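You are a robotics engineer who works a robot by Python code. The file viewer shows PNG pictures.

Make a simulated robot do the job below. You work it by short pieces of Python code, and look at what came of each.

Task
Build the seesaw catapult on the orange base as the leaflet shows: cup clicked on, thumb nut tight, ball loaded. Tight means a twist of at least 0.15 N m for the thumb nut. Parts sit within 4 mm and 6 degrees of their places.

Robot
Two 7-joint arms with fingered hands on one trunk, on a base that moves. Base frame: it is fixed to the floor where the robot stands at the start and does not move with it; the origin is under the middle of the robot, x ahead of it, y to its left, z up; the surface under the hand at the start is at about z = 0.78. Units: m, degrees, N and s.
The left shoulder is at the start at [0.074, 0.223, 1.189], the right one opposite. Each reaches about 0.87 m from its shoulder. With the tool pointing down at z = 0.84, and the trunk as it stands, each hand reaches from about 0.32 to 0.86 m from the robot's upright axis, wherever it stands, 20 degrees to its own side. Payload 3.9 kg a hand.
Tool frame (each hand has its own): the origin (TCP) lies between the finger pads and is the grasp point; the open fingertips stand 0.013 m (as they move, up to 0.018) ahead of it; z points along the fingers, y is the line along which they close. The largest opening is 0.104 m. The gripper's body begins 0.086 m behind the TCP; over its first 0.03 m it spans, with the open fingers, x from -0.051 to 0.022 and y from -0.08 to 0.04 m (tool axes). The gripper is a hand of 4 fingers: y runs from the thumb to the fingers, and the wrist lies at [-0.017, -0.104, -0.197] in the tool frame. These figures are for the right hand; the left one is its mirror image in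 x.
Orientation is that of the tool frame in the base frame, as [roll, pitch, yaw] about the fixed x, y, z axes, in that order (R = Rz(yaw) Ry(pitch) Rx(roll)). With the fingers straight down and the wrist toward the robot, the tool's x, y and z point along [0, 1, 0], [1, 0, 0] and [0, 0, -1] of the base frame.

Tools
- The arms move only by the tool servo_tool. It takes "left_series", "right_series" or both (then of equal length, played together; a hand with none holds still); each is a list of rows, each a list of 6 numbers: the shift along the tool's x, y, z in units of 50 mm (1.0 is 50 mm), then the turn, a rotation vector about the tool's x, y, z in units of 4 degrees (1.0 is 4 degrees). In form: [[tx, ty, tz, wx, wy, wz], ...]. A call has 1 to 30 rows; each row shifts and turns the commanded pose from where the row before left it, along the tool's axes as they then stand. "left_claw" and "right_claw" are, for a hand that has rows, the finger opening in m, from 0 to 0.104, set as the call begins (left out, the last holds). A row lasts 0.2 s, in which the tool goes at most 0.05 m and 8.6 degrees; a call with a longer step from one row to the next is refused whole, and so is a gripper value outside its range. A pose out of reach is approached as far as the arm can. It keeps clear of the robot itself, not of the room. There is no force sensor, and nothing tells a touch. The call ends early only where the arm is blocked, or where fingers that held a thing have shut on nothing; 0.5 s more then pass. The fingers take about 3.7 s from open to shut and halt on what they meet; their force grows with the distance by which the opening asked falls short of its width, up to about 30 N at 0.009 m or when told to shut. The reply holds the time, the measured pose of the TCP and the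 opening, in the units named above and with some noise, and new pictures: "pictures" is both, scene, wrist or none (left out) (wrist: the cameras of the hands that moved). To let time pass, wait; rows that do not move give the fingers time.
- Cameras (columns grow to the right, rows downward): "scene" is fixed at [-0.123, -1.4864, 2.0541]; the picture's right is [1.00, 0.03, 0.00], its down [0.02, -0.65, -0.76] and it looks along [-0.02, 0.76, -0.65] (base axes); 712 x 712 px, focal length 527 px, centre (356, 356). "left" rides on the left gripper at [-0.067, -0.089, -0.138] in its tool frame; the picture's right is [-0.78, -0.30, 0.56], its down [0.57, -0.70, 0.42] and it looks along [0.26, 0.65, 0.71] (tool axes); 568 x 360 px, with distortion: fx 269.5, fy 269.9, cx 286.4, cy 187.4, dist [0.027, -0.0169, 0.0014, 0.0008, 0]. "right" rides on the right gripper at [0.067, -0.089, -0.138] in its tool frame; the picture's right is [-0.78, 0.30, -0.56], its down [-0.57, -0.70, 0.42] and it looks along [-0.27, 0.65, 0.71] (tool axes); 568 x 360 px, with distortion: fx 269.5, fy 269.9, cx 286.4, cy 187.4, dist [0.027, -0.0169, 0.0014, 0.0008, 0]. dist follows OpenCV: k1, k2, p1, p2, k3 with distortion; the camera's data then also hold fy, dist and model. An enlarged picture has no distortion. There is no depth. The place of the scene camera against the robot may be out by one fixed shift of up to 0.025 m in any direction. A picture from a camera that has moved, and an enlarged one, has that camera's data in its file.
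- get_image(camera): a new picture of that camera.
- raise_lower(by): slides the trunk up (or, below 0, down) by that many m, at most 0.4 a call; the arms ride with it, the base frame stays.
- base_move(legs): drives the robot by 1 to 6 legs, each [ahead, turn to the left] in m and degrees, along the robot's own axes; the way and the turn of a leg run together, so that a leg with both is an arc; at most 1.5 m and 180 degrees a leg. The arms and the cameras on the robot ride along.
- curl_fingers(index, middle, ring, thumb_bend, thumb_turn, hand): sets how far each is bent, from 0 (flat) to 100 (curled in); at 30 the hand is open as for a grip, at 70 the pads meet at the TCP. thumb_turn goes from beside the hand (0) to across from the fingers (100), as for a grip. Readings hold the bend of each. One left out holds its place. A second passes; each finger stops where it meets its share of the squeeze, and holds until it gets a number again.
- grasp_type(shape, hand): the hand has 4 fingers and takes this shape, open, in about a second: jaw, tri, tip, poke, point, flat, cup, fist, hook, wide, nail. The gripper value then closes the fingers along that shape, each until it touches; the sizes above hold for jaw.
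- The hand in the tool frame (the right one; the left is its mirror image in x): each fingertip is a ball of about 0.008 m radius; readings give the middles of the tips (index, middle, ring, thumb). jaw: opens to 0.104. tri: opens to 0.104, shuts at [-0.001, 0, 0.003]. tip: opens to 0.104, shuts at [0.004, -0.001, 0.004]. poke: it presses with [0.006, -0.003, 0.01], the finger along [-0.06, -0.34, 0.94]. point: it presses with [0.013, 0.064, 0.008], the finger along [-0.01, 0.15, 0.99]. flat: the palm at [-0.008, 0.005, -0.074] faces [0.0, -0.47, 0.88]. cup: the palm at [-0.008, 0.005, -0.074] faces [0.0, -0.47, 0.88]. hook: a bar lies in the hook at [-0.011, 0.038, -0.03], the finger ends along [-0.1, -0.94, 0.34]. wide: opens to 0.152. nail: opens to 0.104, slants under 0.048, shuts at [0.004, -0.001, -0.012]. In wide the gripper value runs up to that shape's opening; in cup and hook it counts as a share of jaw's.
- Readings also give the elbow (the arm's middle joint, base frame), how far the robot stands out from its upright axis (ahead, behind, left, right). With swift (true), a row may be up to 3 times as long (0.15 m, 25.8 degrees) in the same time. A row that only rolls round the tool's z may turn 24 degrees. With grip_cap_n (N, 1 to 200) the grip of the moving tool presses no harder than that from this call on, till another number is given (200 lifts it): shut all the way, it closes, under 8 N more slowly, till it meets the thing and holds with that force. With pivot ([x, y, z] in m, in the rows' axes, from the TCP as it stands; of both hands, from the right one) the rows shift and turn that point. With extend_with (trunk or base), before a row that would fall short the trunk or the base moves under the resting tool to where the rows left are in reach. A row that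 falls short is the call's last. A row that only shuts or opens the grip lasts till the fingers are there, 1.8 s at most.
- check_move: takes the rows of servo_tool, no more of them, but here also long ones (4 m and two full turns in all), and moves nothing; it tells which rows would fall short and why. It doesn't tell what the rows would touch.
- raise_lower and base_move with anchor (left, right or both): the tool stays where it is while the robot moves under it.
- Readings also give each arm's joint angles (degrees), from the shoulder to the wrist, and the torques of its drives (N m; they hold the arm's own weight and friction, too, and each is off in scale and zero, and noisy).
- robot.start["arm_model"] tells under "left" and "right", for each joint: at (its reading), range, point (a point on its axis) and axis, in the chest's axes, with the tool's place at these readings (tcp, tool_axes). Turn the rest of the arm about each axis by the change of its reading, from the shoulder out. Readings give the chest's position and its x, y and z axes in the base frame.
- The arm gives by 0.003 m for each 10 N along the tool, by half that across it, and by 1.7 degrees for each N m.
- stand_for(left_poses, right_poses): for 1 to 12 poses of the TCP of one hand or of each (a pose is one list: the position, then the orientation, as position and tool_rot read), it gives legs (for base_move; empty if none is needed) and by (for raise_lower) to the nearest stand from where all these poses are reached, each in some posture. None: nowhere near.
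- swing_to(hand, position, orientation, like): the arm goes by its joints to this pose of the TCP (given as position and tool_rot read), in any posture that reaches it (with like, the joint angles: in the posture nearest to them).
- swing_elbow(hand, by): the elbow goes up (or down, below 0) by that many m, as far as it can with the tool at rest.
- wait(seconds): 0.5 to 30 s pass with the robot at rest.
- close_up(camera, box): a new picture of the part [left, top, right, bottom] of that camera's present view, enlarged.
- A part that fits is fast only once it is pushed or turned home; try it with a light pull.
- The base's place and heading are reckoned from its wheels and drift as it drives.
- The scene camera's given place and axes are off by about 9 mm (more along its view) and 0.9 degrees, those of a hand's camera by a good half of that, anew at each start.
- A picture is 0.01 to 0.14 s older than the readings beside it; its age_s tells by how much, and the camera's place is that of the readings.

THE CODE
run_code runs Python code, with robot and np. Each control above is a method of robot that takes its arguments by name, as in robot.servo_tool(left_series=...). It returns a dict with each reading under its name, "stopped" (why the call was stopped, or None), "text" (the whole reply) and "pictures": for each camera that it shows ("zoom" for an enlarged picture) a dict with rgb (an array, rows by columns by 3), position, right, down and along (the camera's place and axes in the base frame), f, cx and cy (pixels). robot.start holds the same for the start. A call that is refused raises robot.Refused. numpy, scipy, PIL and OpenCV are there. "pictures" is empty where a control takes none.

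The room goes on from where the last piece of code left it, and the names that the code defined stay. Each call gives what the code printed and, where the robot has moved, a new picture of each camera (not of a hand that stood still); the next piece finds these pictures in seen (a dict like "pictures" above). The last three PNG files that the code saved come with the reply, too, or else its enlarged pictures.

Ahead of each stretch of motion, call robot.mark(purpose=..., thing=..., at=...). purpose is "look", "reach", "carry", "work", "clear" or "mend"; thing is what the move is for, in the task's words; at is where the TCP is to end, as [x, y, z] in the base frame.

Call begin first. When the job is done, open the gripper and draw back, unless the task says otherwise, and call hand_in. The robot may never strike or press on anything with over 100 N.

Request:
begin()

```text
The code runs in /workdir/runs/start0.
time: 0.0
left_position: [0.4956, 0.3875, 1.0681]
left_tool_rot: [179.9, -0.1, 90.0]
left_opening: 0.1039
left_shape: jaw
left_bend: [30.0, 30.0, 30.0, 30.0, 98.0]
left_fingertips: [[-0.0122, 0.0591, 0.0033], [0.0113, 0.0602, 0.0041], [0.0343, 0.0601, -0.0002], [-0.0001, -0.0598, 0.0003]]
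left_joint angles: [10.7, 49.5, 18.2, 128.6, 51.6, -101.7, 21.1]
left_joint torques: [9.18, 9.7, 5.76, 3.65, -0.81, 0.79, 0.01]
left_elbow: [0.1455, 0.4444, 1.0182]
right_position: [0.4971, -0.0734, 1.0255]
right_tool_rot: [179.9, 0.0, 90.0]
right_opening: 0.1038
right_shape: jaw
right_bend: [30.0, 30.0, 30.0, 30.0, 98.0]
right_fingertips: [[0.0117, 0.0587, 0.0028], [-0.0106, 0.06, 0.0037], [-0.0346, 0.0589, 0.0006], [-0.0001, -0.0596, 0.0005]]
right_joint angles: [24.4, -6.1, -25.1, 124.4, -15.4, -115.1, 23.5]
right_joint torques: [11.42, -3.27, -0.05, 4.62, -0.5, 0.85, -0.03]
right_elbow: [0.2115, -0.1719, 0.9376]
trunk travel left (down, up): [-0.641, 0.299]
robot x, y, heading: [0.0021, 0.0004, 0.2]
stands out: [0.573, 0.235, 0.524, 0.29]
chest position: [0.001, 0.0005, 1.1888]
chest axes: [[1.0, 0.0, -0.0001], [0.0, 1.0, -0.0001], [0.0001, 0.0001, 1.0]]
at 0 s; pictures: scene, right, left
```

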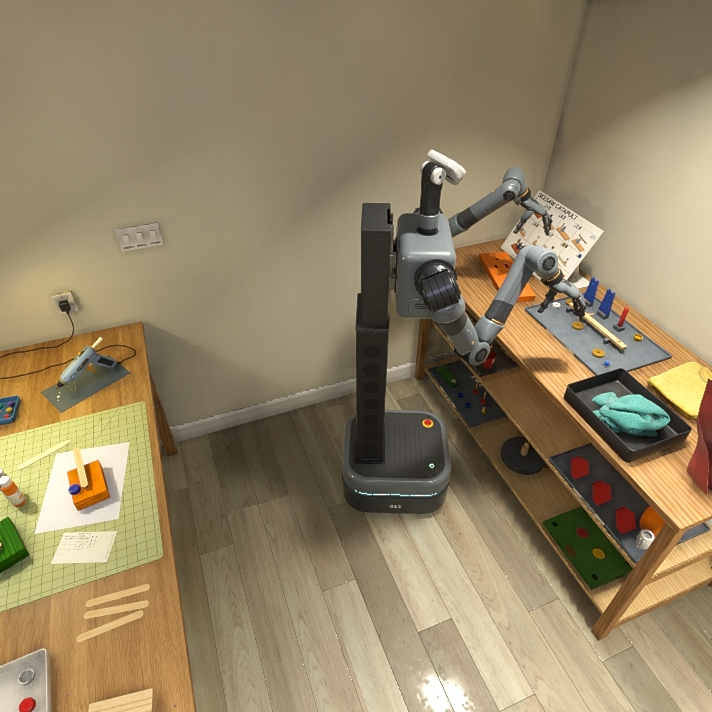

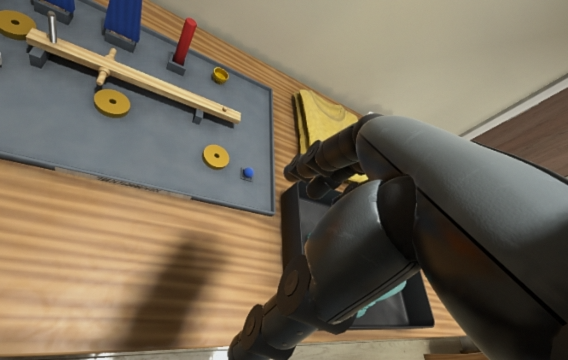

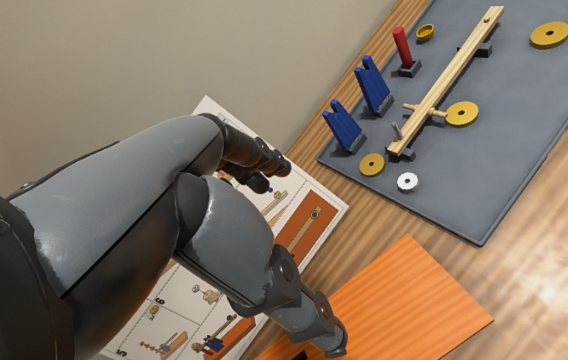

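```python
print(robot.start.keys())
for k,v in robot.start['pictures'].items():
    print(k,{a:b for a,b in v.items() if a!='rgb'})
print(robot.start['arm_model'])
r=robot.close_up(camera='scene',box=[490,180,610,300])
print(r['text'])
r=robot.close_up(camera='scene',box=[520,260,680,400])
r=robot.close_up(camera='scene',box=[460,220,580,340])
```

```text
dict_keys(['stopped', 'text', 'time', 'left_position', 'left_tool_rot', 'left_opening', 'left_shape', 'left_bend', 'left_fingertips', 'left_joint angles', 'left_joint torques', 'left_elbow', 'right_position', 'right_tool_rot', 'right_opening', 'right_shape', 'right_bend', 'right_fingertips', 'right_joint angles', 'right_joint torques', 'right_elbow', 'trunk travel left (down, up)', 'robot x, y, heading', 'stands out', 'chest position', 'chest axes', 'pictures', 'arm_model'])
scene {'position': array([-0.123 , -1.4864,  2.0541]), 'right': array([0.9995, 0.0328, 0.    ]), 'down': array([ 0.0214, -0.6526, -0.7574]), 'along': array([-0.0248,  0.757 , -0.6529]), 'f': 526.8, 'cx': 356.0, 'cy': 356.0, 'age_s': 0.072}
right {'position': array([ 0.4069, -0.0052,  1.1621]), 'right': array([ 0.2965, -0.7752,  0.5578]), 'down': array([-0.7013, -0.5732, -0.4238]), 'along': array([ 0.6482, -0.2656, -0.7137]), 'f': 269.5, 'cx': 286.4, 'cy': 187.4, 'fy': 269.9, 'dist': array([ 0.027 , -0.0169,  0.0014,  0.0008,  0.    ]), 'model': 'radial', 'age_s': 0.022}
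left {'position': array([0.4063, 0.3202, 1.2073]), 'right': array([-0.2974, -0.7751, -0.5574]), 'down': array([-0.7006,  0.5738, -0.4242]), 'along': array([ 0.6486,  0.2644, -0.7137]), 'f': 269.5, 'cx': 286.4, 'cy': 187.4, 'fy': 269.9, 'dist': array([ 0.027 , -0.0169,  0.0014,  0.0008,  0.    ]), 'model': 'radial', 'age_s': 0.042}
{'left': {'at': [10.67, 49.5, 18.24, 128.58, 51.61, -101.68, 21.1], 'range': [[-66.0, 170.0], [-23.0, 147.0], [-147.0, 147.0], [2.0, 144.0], [-164.0, 164.0], [-115.0, 115.0], [-172.0, 172.0]], 'point': [[0.0698, 0.1534, 0.0001], [0.0736, 0.2228, 0.0005], [0.0872, 0.2884, -0.0547], [0.1458, 0.446, -0.1713], [0.2325, 0.4279, -0.101], [0.391, 0.4037, 0.0773], [0.4241, 0.4037, 0.0334]], 'axis': [[0.0, -0.9553, -0.2957], [0.9827, -0.0548, 0.1771], [-0.1566, -0.7561, 0.6354], [0.4017, -0.6365, -0.6584], [-0.6077, 0.3526, -0.7116], [-0.2875, -0.9329, -0.2167], [-0.6019, 0.0, 0.7986]], 'slides': [False, False, False, False, False, False, False], 'tcp': [0.4955, 0.3869, -0.1192], 'tool_axes': [[0.0001, 1.0, 0.0001], [1.0, -0.0001, 0.0001], [0.0001, 0.0001, -1.0]]}, 'right': {'at': [24.38, -6.11, -25.09, 124.44, -15.4, -115.07, 23.51], 'range': [[-66.0, 170.0], [-23.0, 147.0], [-147.0, 147.0], [2.0, 144.0], [-164.0, 164.0], [-115.0, 115.0], [-172.0, 172.0]], 'point': [[0.0698, -0.1537, 0.0001], [0.0783, -0.2227, 0.0018], [0.1112, -0.2113, -0.0777], [0.2105, -0.1691, -0.2515], [0.2771, -0.1176, -0.1761], [0.3914, -0.0904, 0.033], [0.4245, -0.0904, -0.011]], 'axis': [[0.0, -0.9554, 0.2954], [-0.9108, -0.1219, -0.3945], [0.3793, 0.1308, -0.916], [0.5341, -0.8393, 0.1013], [0.4086, 0.3612, 0.8382], [0.3183, -0.9171, 0.24], [0.6016, -0.0002, -0.7988]], 'slides': [False, False, False, False, False, False, False], 'tcp': [0.4958, -0.0736, -0.1636], 'tool_axes':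 [[0.0003, 1.0, -0.0001], [1.0, -0.0003, -0.0003], [-0.0003, -0.0001, -1.0]]}}
5.93 times; it has an f, cx and cy of its own
at 0 s; pictures: 002_zoom.png, 003_zoom.png, 004_zoom.png
```

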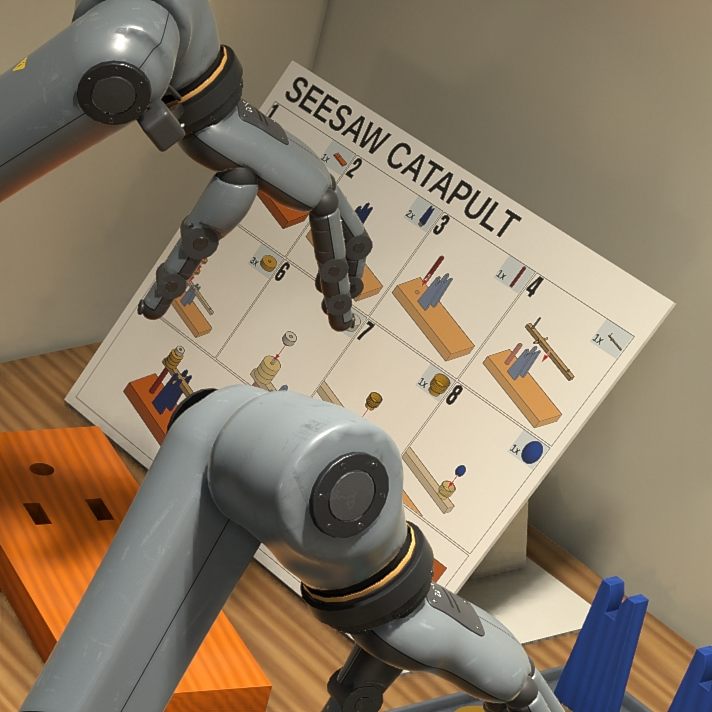

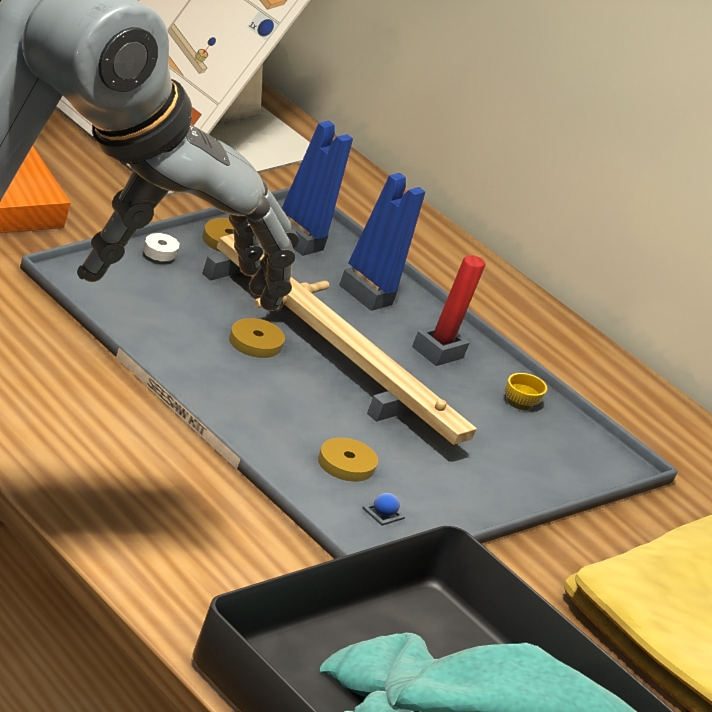

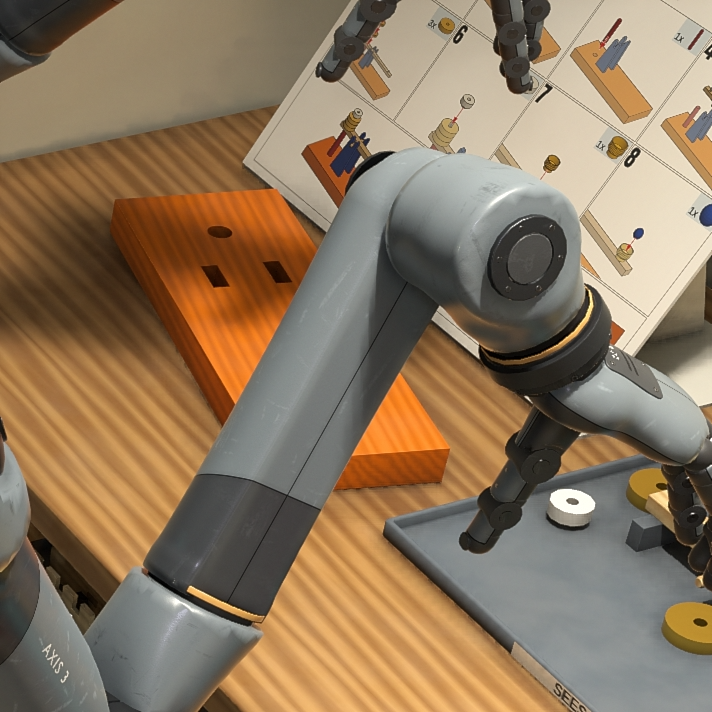

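```python
import cv2, pickle
from PIL import Image
def save(p,name):
    Image.fromarray(p['rgb'] if isinstance(p,dict) else p).save(name)
def zoom(cam,box,name=None):
    r=robot.close_up(camera=cam,box=[int(b) for b in box]); p=r['pictures']['zoom']
    if name: save(p,name)
    return p
P0=robot.start['pictures']
zl1=zoom('left',[300,0,568,200],'a.png')
zl2=zoom('left',[90,180,360,360],'b.png')
zr1=zoom('right',[0,0,290,220],'c.png')
for z in (zl1,zl2,zr1): print(z['rgb'].shape,{a:b for a,b in z.items() if a!='rgb'})
```

```text
(357, 568, 3) {'position': array([0.4063, 0.3202, 1.2073]), 'right': array([-0.2974, -0.7751, -0.5574]), 'down': array([-0.7006,  0.5738, -0.4242]), 'along': array([ 0.6486,  0.2644, -0.7137]), 'f': 481.1, 'cx': 29.0, 'cy': 334.9, 'age_s': 0.042}
(357, 568, 3) {'position': array([0.4063, 0.3202, 1.2073]), 'right': array([-0.2974, -0.7751, -0.5574]), 'down': array([-0.7006,  0.5738, -0.4242]), 'along': array([ 0.6486,  0.2644, -0.7137]), 'f': 541.1, 'cx': 405.8, 'cy': 15.1, 'age_s': 0.042}
(357, 568, 3) {'position': array([ 0.4069, -0.0052,  1.1621]), 'right': array([ 0.2965, -0.7752,  0.5578]), 'down': array([-0.7013, -0.5732, -0.4238]), 'along': array([ 0.6482, -0.2656, -0.7137]), 'f': 435.5, 'cx': 487.7, 'cy': 304.6, 'age_s': 0.022}
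at 0 s; pictures: a.png, b.png, c.png
```

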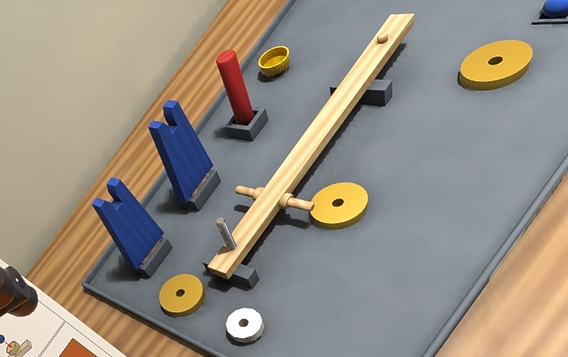

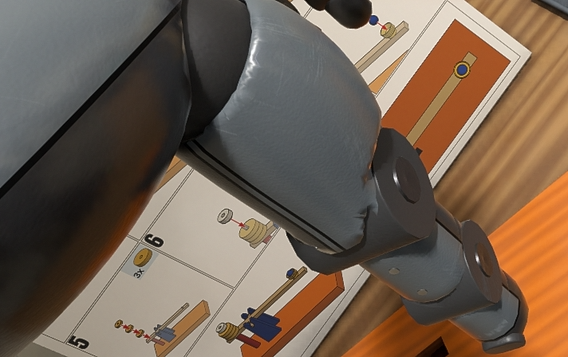

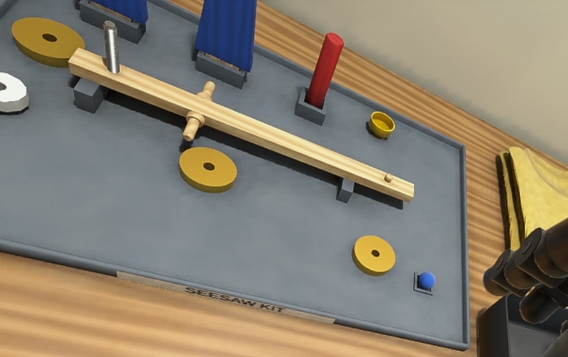

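```python
def big(p,name,s=2):
    im=Image.fromarray(p['rgb']); im=im.resize((int(im.width*s),int(im.height*s)),Image.LANCZOS); im.save(name)
z=zoom('left',[100,275,200,360]); big(z,'a.png')
z=zoom('left',[170,275,270,360]); big(z,'b.png')
z=zoom('left',[255,165,355,270]); big(z,'c.png')
```

```text
at 0 s; pictures: a.png, b.png, c.png
```

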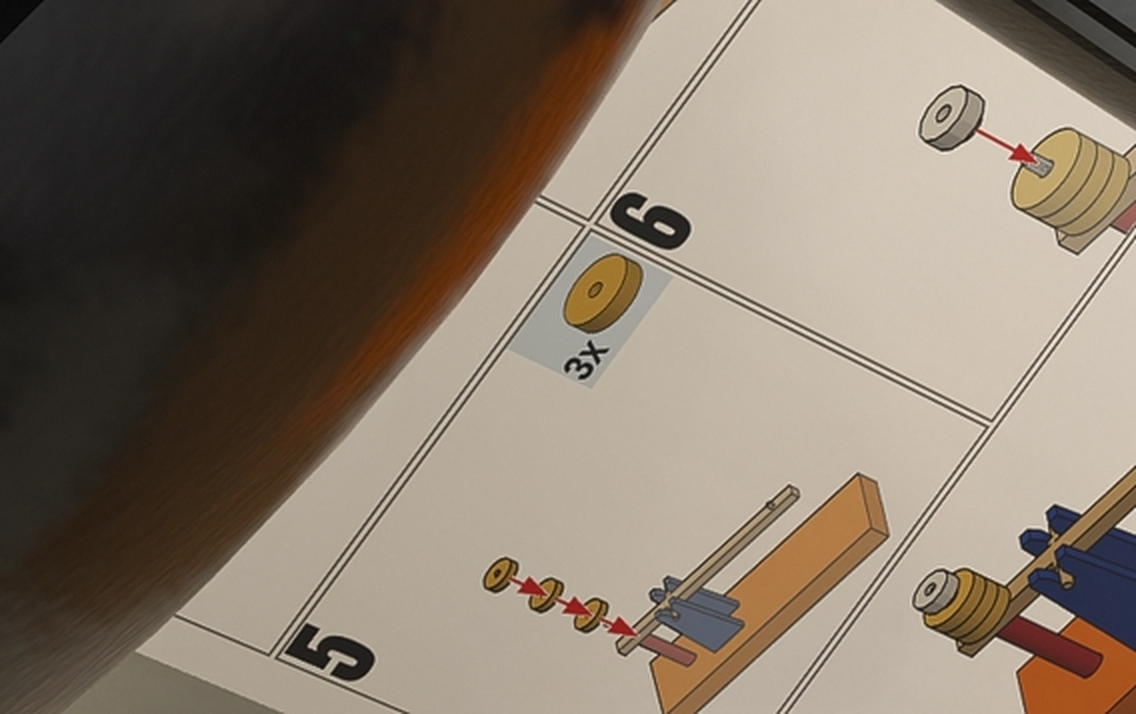

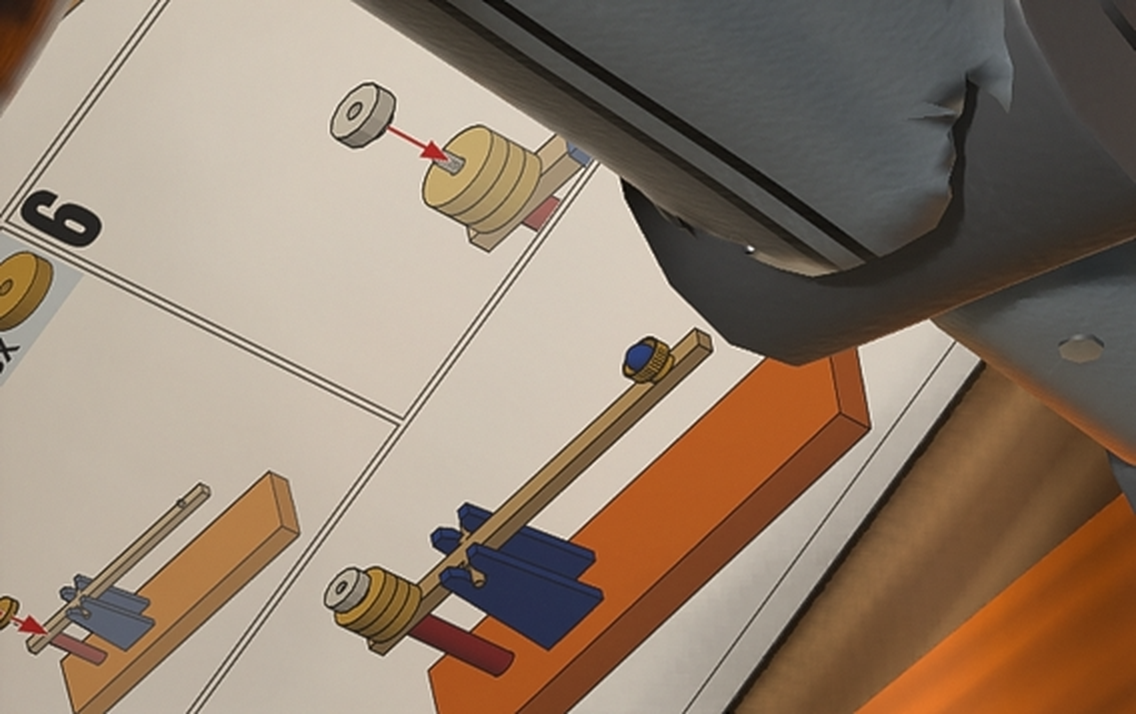

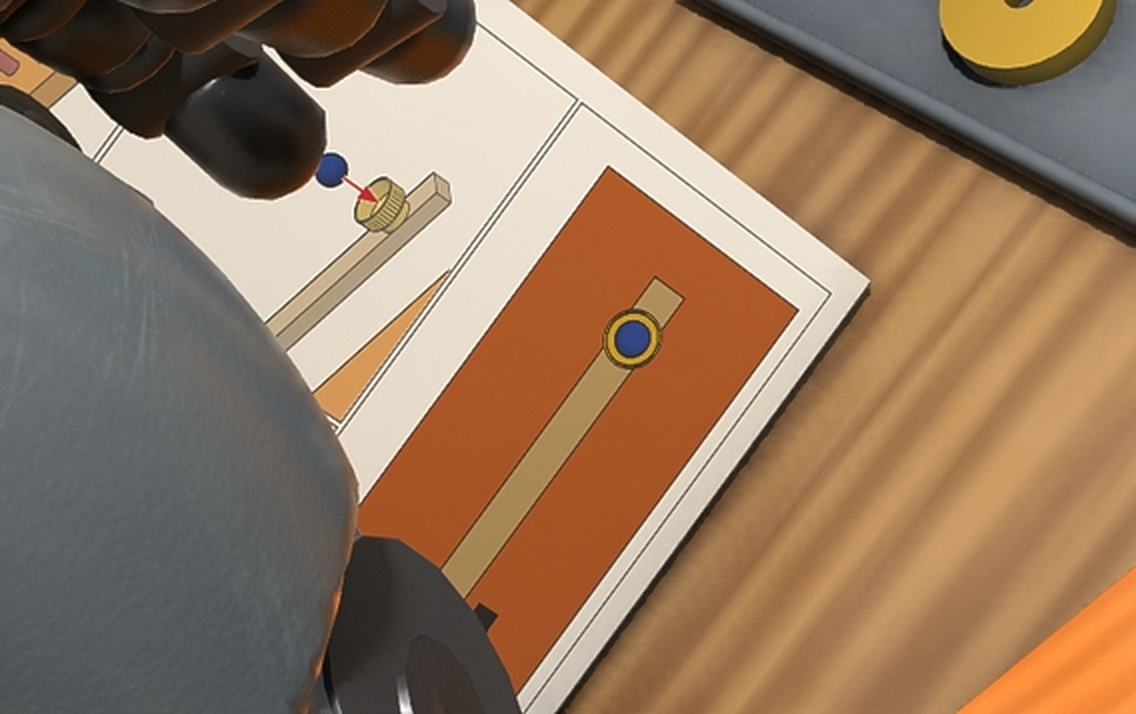

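```python
z=zoom('scene',[550,205,605,260]); big(z,'a.png',1.3)
z=zoom('scene',[500,200,565,265]); big(z,'b.png',1.3)
z=zoom('scene',[530,230,590,290]); big(z,'c.png',1.3)
```

```text
at 0 s; pictures: a.png, b.png, c.png
```

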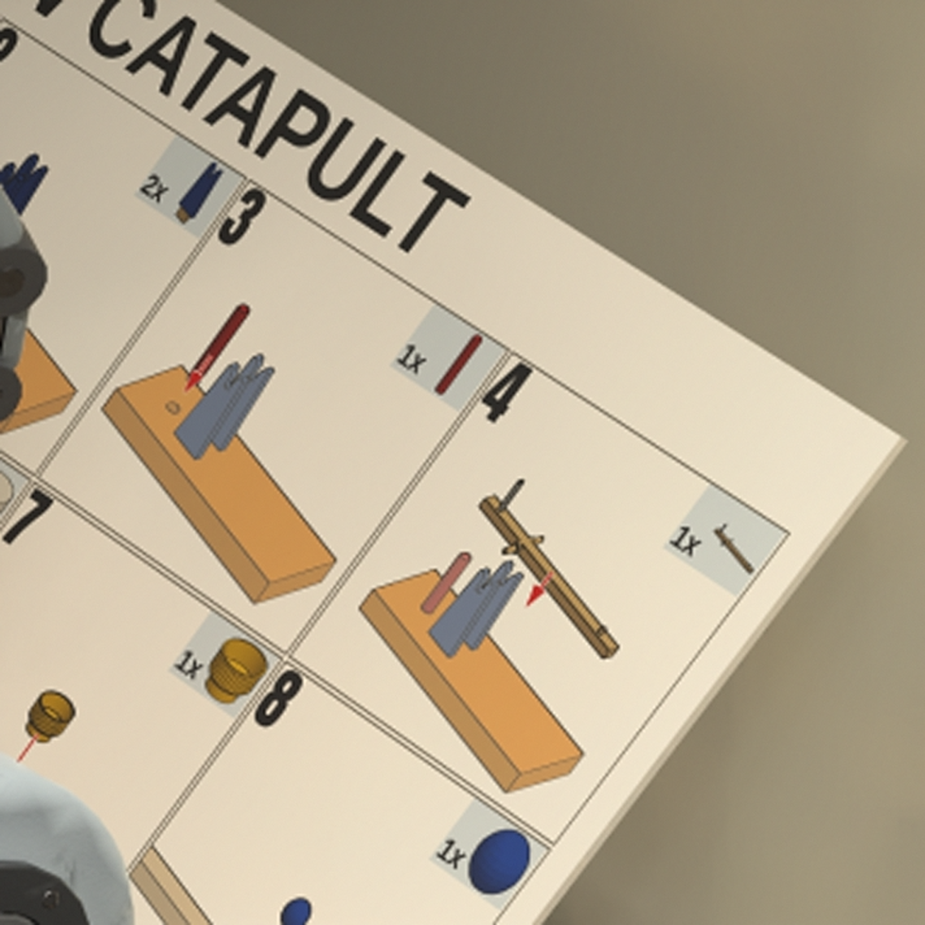

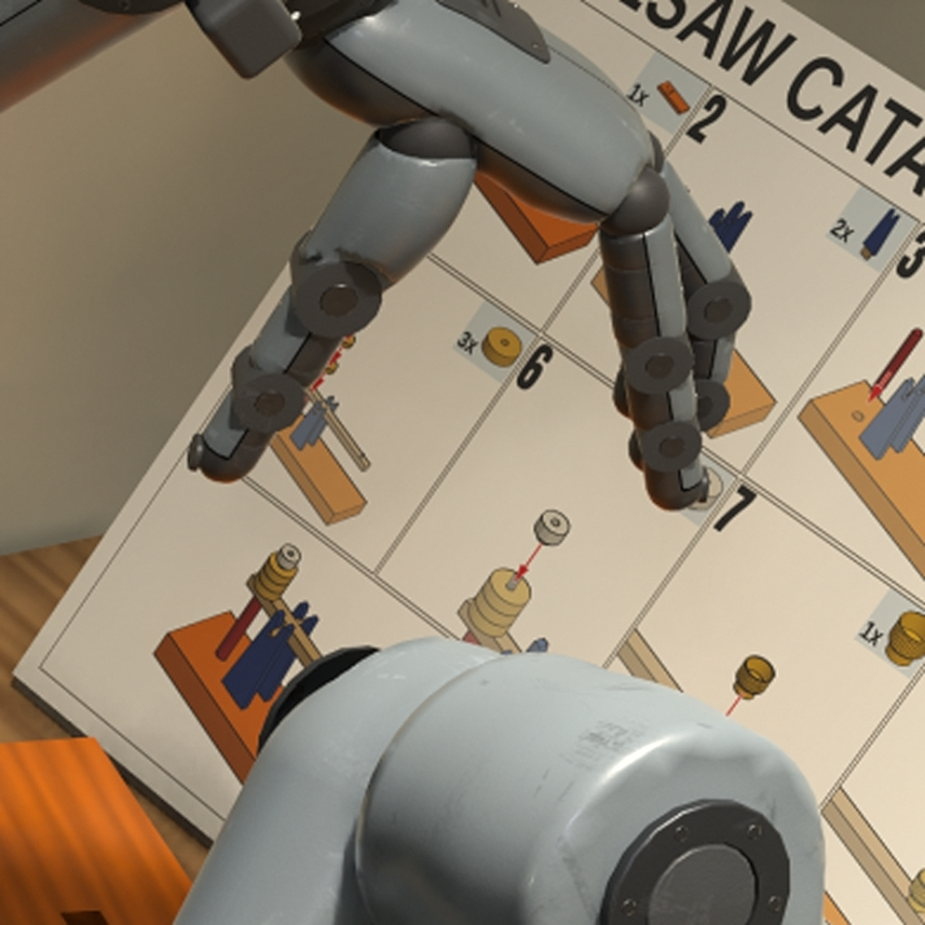

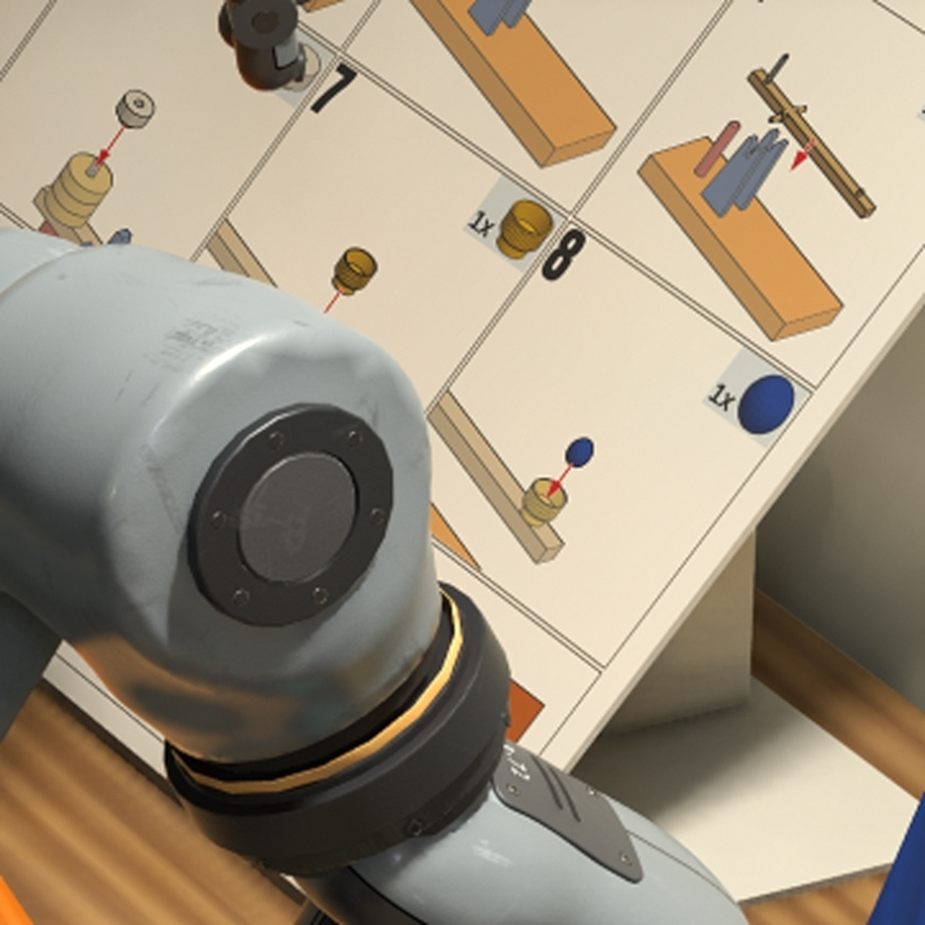

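```python
from scipy.spatial.transform import Rotation as Rot
from scipy.optimize import least_squares
from PIL import ImageDraw
def camR(p): return np.array([p['right'],p['down'],p['along']],float).T
def ray(p,u,v):
    if 'dist' in p:
        K=np.array([[p['f'],0,p['cx']],[0,p.get('fy',p['f']),p['cy']],[0,0,1]])
        x,y=cv2.undistortPoints(np.array([[[u,v]]],float),K,np.array(p['dist']))[0,0]
    else: x,y=(u-p['cx'])/p['f'],(v-p['cy'])/p['f']
    d=camR(p)@np.array([x,y,1.]); return np.array(p['position'],float),d/np.linalg.norm(d)
def onz(p,u,v,z):
    o,d=ray(p,u,v); return o+d*(z-o[2])/d[2]
def tri(*obs):
    A=np.zeros((3,3));b=np.zeros(3);rs=[]
    for p,u,v in obs:
        o,d=ray(p,u,v);M=np.eye(3)-np.outer(d,d);A+=M;b+=M@o;rs.append((o,M))
    X=np.linalg.solve(A,b)
    return X,[round(float(np.linalg.norm(M@(X-o)))*1000,1) for o,M in rs]
def proj(p,X):
    X=np.atleast_2d(X);c=(X-p['position'])@camR(p);x=c[:,0]/c[:,2];y=c[:,1]/c[:,2]
    if 'dist' in p:
        k1,k2,p1,p2,k3=p['dist'];r2=x*x+y*y;g=1+k1*r2+k2*r2*r2
        x,y=x*g+2*p1*x*y+p2*(r2+2*x*x),y*g+p1*(r2+2*y*y)+2*p2*x*y
    return np.c_[x*p['f']+p['cx'],y*p.get('fy',p['f'])+p['cy']]
def show(p,name,s=2,pts=None,lines=None,grid=50):
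    im=Image.fromarray(p['rgb']); im=im.resize((int(im.width*s),int(im.height*s)),Image.BICUBIC); d=ImageDraw.Draw(im)
    T=lambda q:((q[0]+.5)*s-.5,(q[1]+.5)*s-.5)
    if pts is not None:
        for q in proj(p,np.array(pts)):
            x,y=T(q); d.line([x-5,y,x+5,y],fill=(0,255,0)); d.line([x,y-5,x,y+5],fill=(0,255,0))
    if lines is not None:
        for L in lines: d.line([T(q) for q in proj(p,np.array(L))],fill=(0,255,0))
    im.save(name)
np.set_printoptions(precision=4,suppress=True,linewidth=160)
Z={}
Z['l_up']=zoom('left',[300,50,460,160]); show(Z['l_up'],'a.png')
Z['s_up']=zoom('scene',[560,265,650,355]); show(Z['s_up'],'b.png',1.5)
Z['r_up']=zoom('right',[0,0,170,110]); show(Z['r_up'],'c.png')
for k,z in Z.items(): print(k,z['rgb'].shape,{a:b for a,b in z.items() if a!='rgb'})
```

```text
l_up (357, 568, 3) {'position': array([0.4063, 0.3202, 1.2073]), 'right': array([-0.2974, -0.7751, -0.5574]), 'down': array([-0.7006,  0.5738, -0.4242]), 'along': array([ 0.6486,  0.2644, -0.7137]), 'f': 880.5, 'cx': -19.1, 'cy': 446.5, 'age_s': 0.042}
s_up (712, 712, 3) {'position': array([-0.123 , -1.4864,  2.0541]), 'right': array([0.9995, 0.0328, 0.    ]), 'down': array([ 0.0214, -0.6526, -0.7574]), 'along': array([-0.0248,  0.757 , -0.6529]), 'f': 4167.6, 'cx': -1613.9, 'cy': 719.9, 'age_s': 0.072}
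r_up (357, 568, 3) {'position': array([ 0.4069, -0.0052,  1.1621]), 'right': array([ 0.2965, -0.7752,  0.5578]), 'down': array([-0.7013, -0.5732, -0.4238]), 'along': array([ 0.6482, -0.2656, -0.7137]), 'f': 862.5, 'cx': 929.9, 'cy': 603.4, 'age_s': 0.022}
at 0 s; pictures: a.png, b.png, c.png
```

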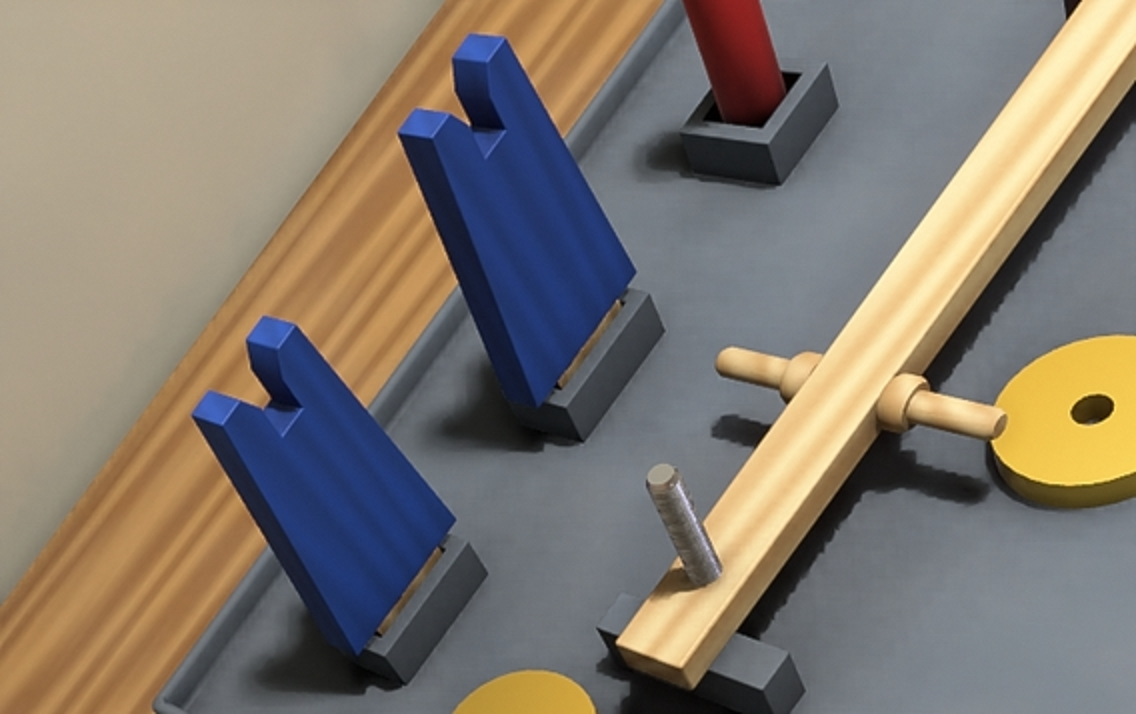

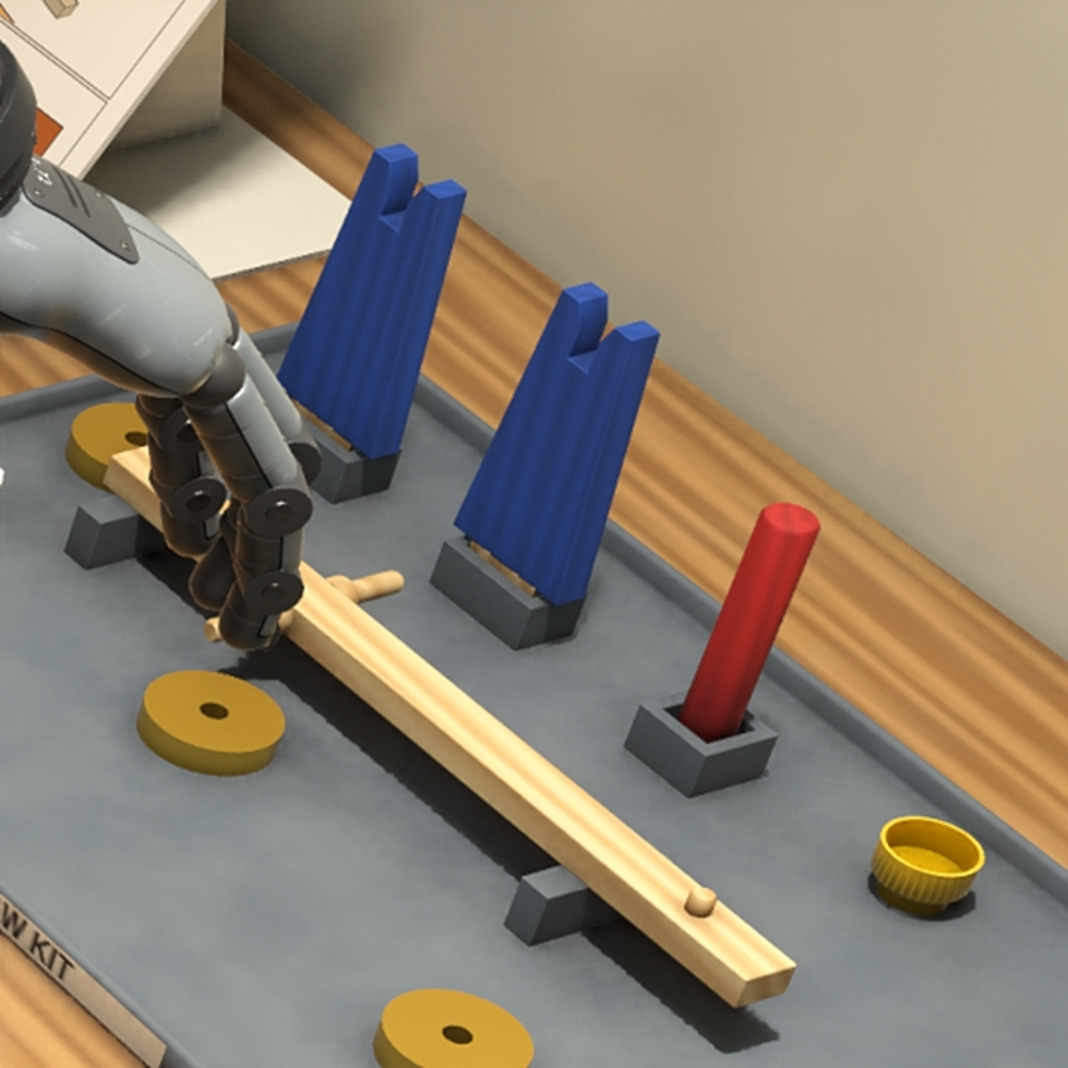

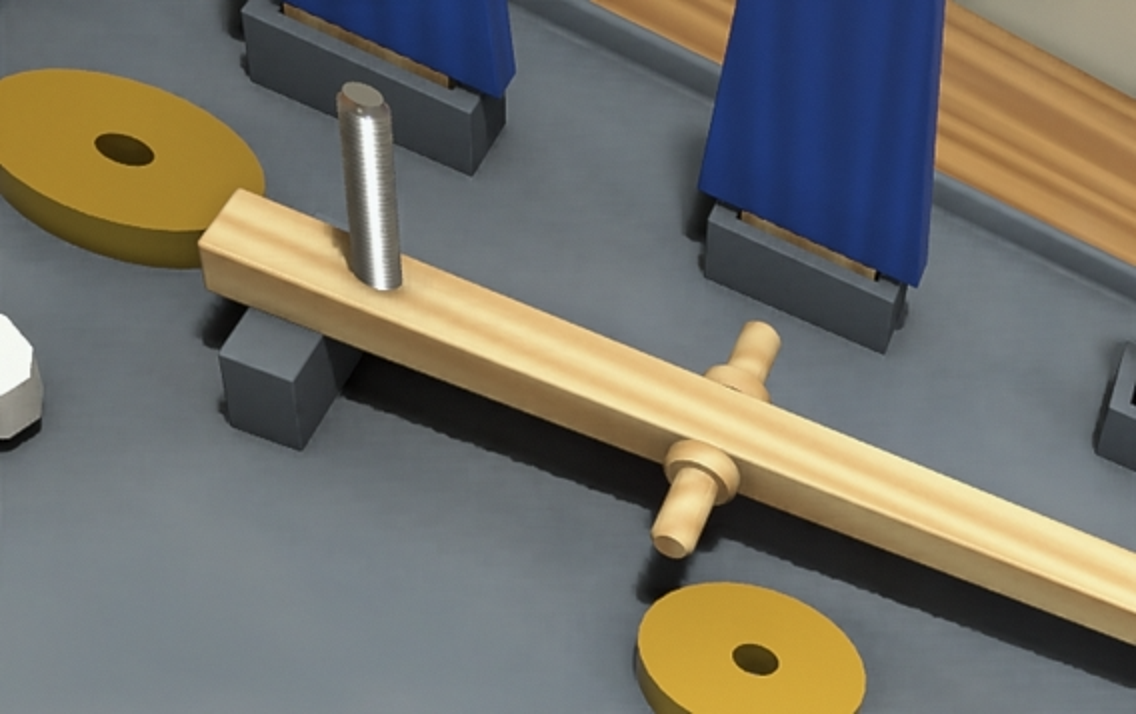

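```python
Z['l_2']=zoom('left',[380,0,568,100]); show(Z['l_2'],'a.png')
Z['r_2']=zoom('right',[140,5,290,105]); show(Z['r_2'],'b.png')
Z['r_3']=zoom('right',[150,110,310,220]); show(Z['r_3'],'c.png')
```

```text
at 0 s; pictures: a.png, b.png, c.png
```

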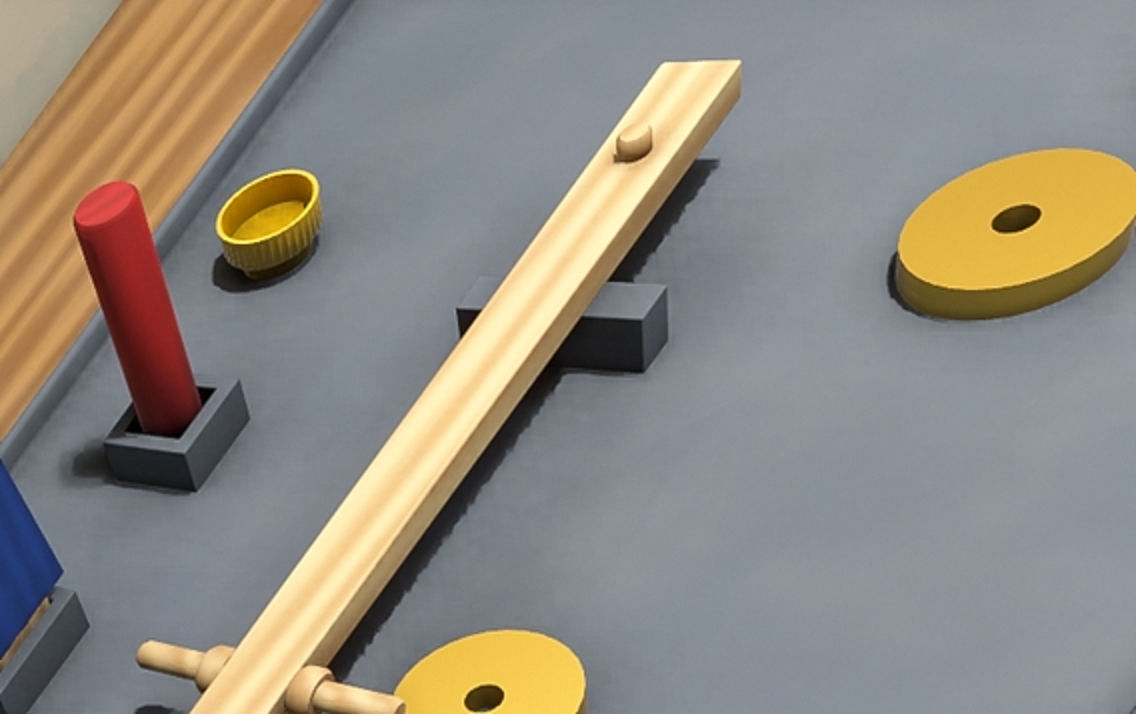

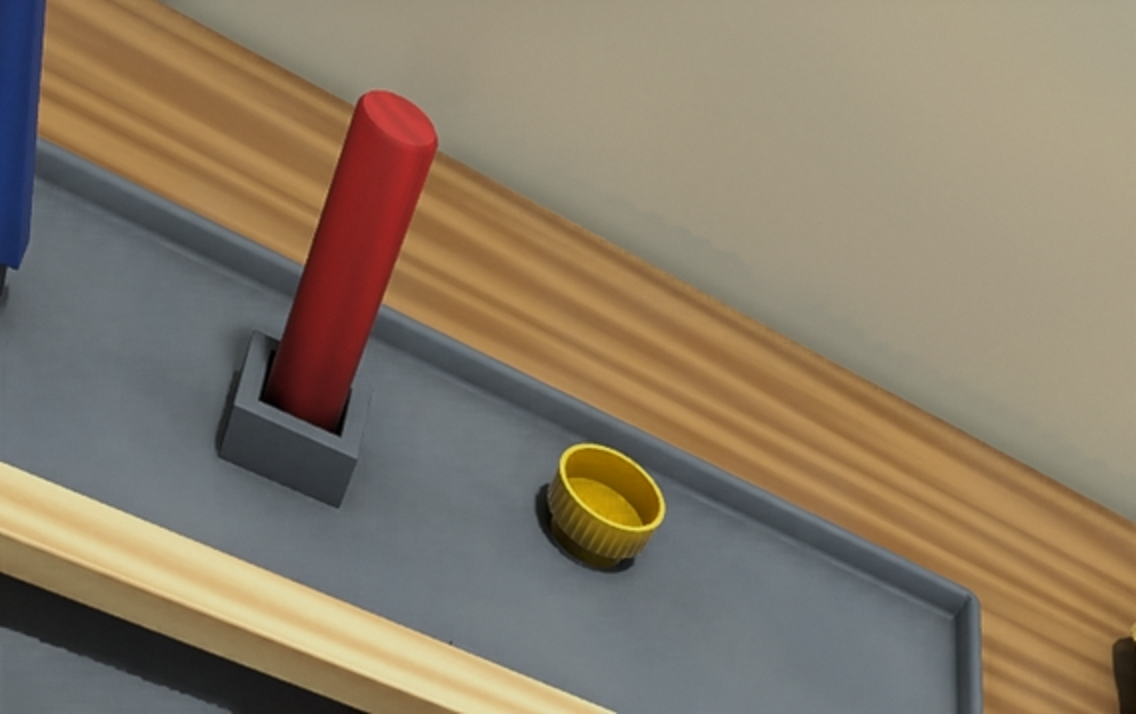

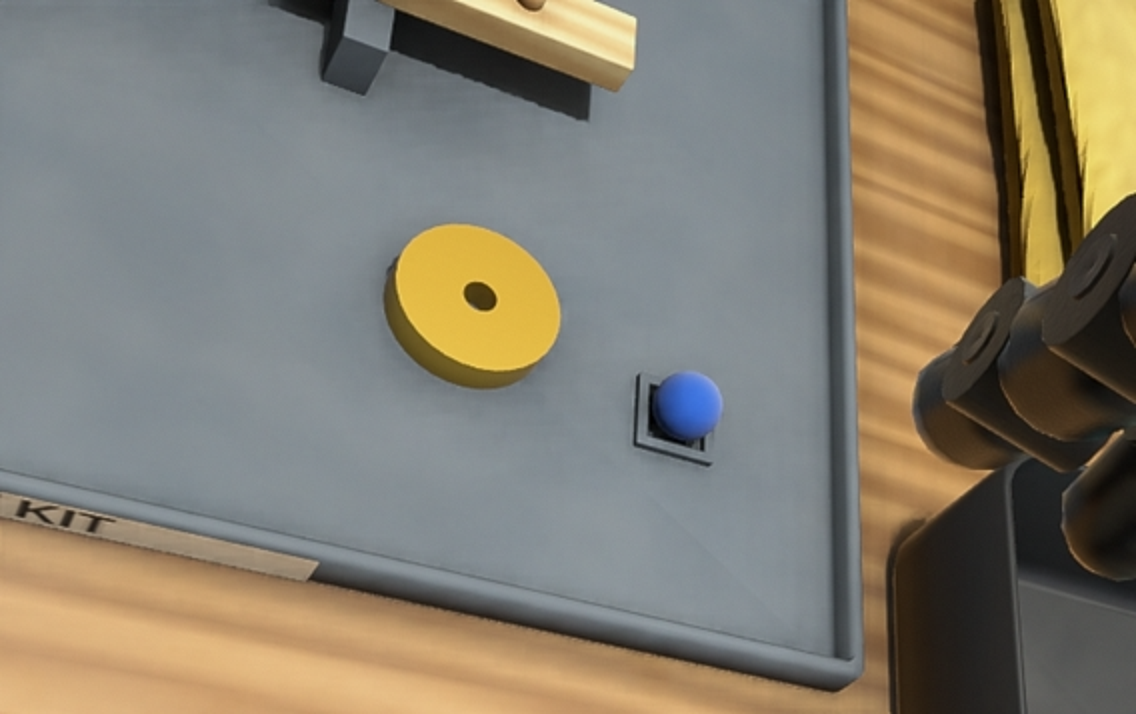

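```python
Z['l_3']=zoom('left',[320,140,520,260]); show(Z['l_3'],'a.png')
Z['l_4']=zoom('left',[280,220,510,360]); show(Z['l_4'],'b.png')
Z['s_b']=zoom('scene',[470,235,570,335]); show(Z['s_b'],'c.png',1.5)
```

```text
at 0 s; pictures: a.png, b.png, c.png
```

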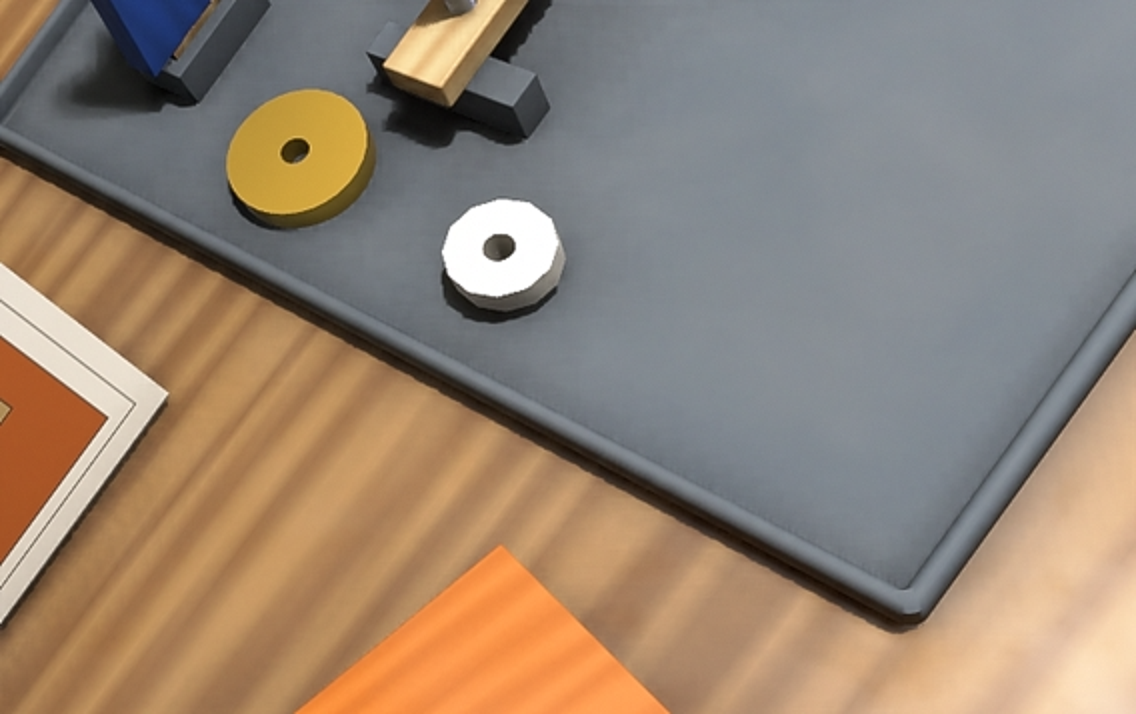

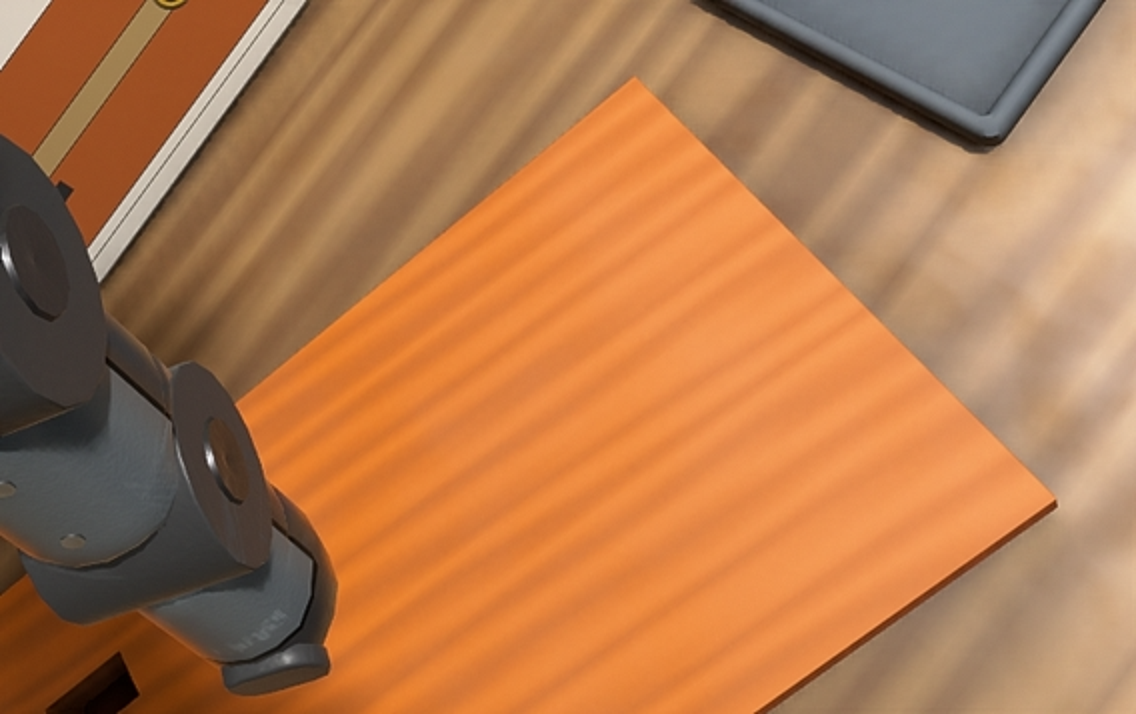

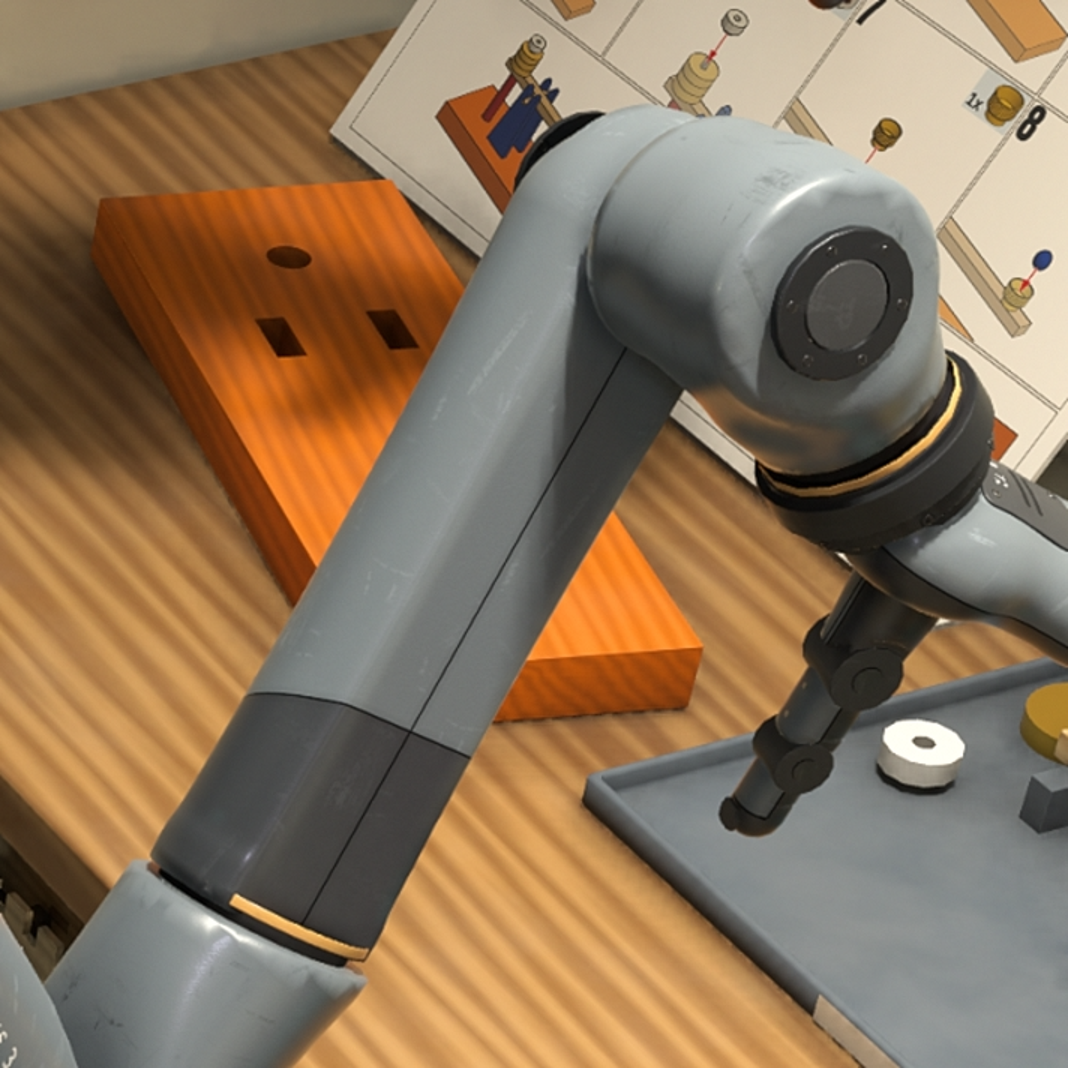

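```python
Z['s_2']=zoom('scene',[585,300,675,390]); show(Z['s_2'],'a.png',1.5)
Z['s_h']=zoom('scene',[475,240,520,285]); show(Z['s_h'],'b.png',1.5)
Z['l_n']=zoom('left',[385,165,430,200]); show(Z['l_n'],'c.png')
```

```text
at 0 s; pictures: a.png, b.png, c.png
```

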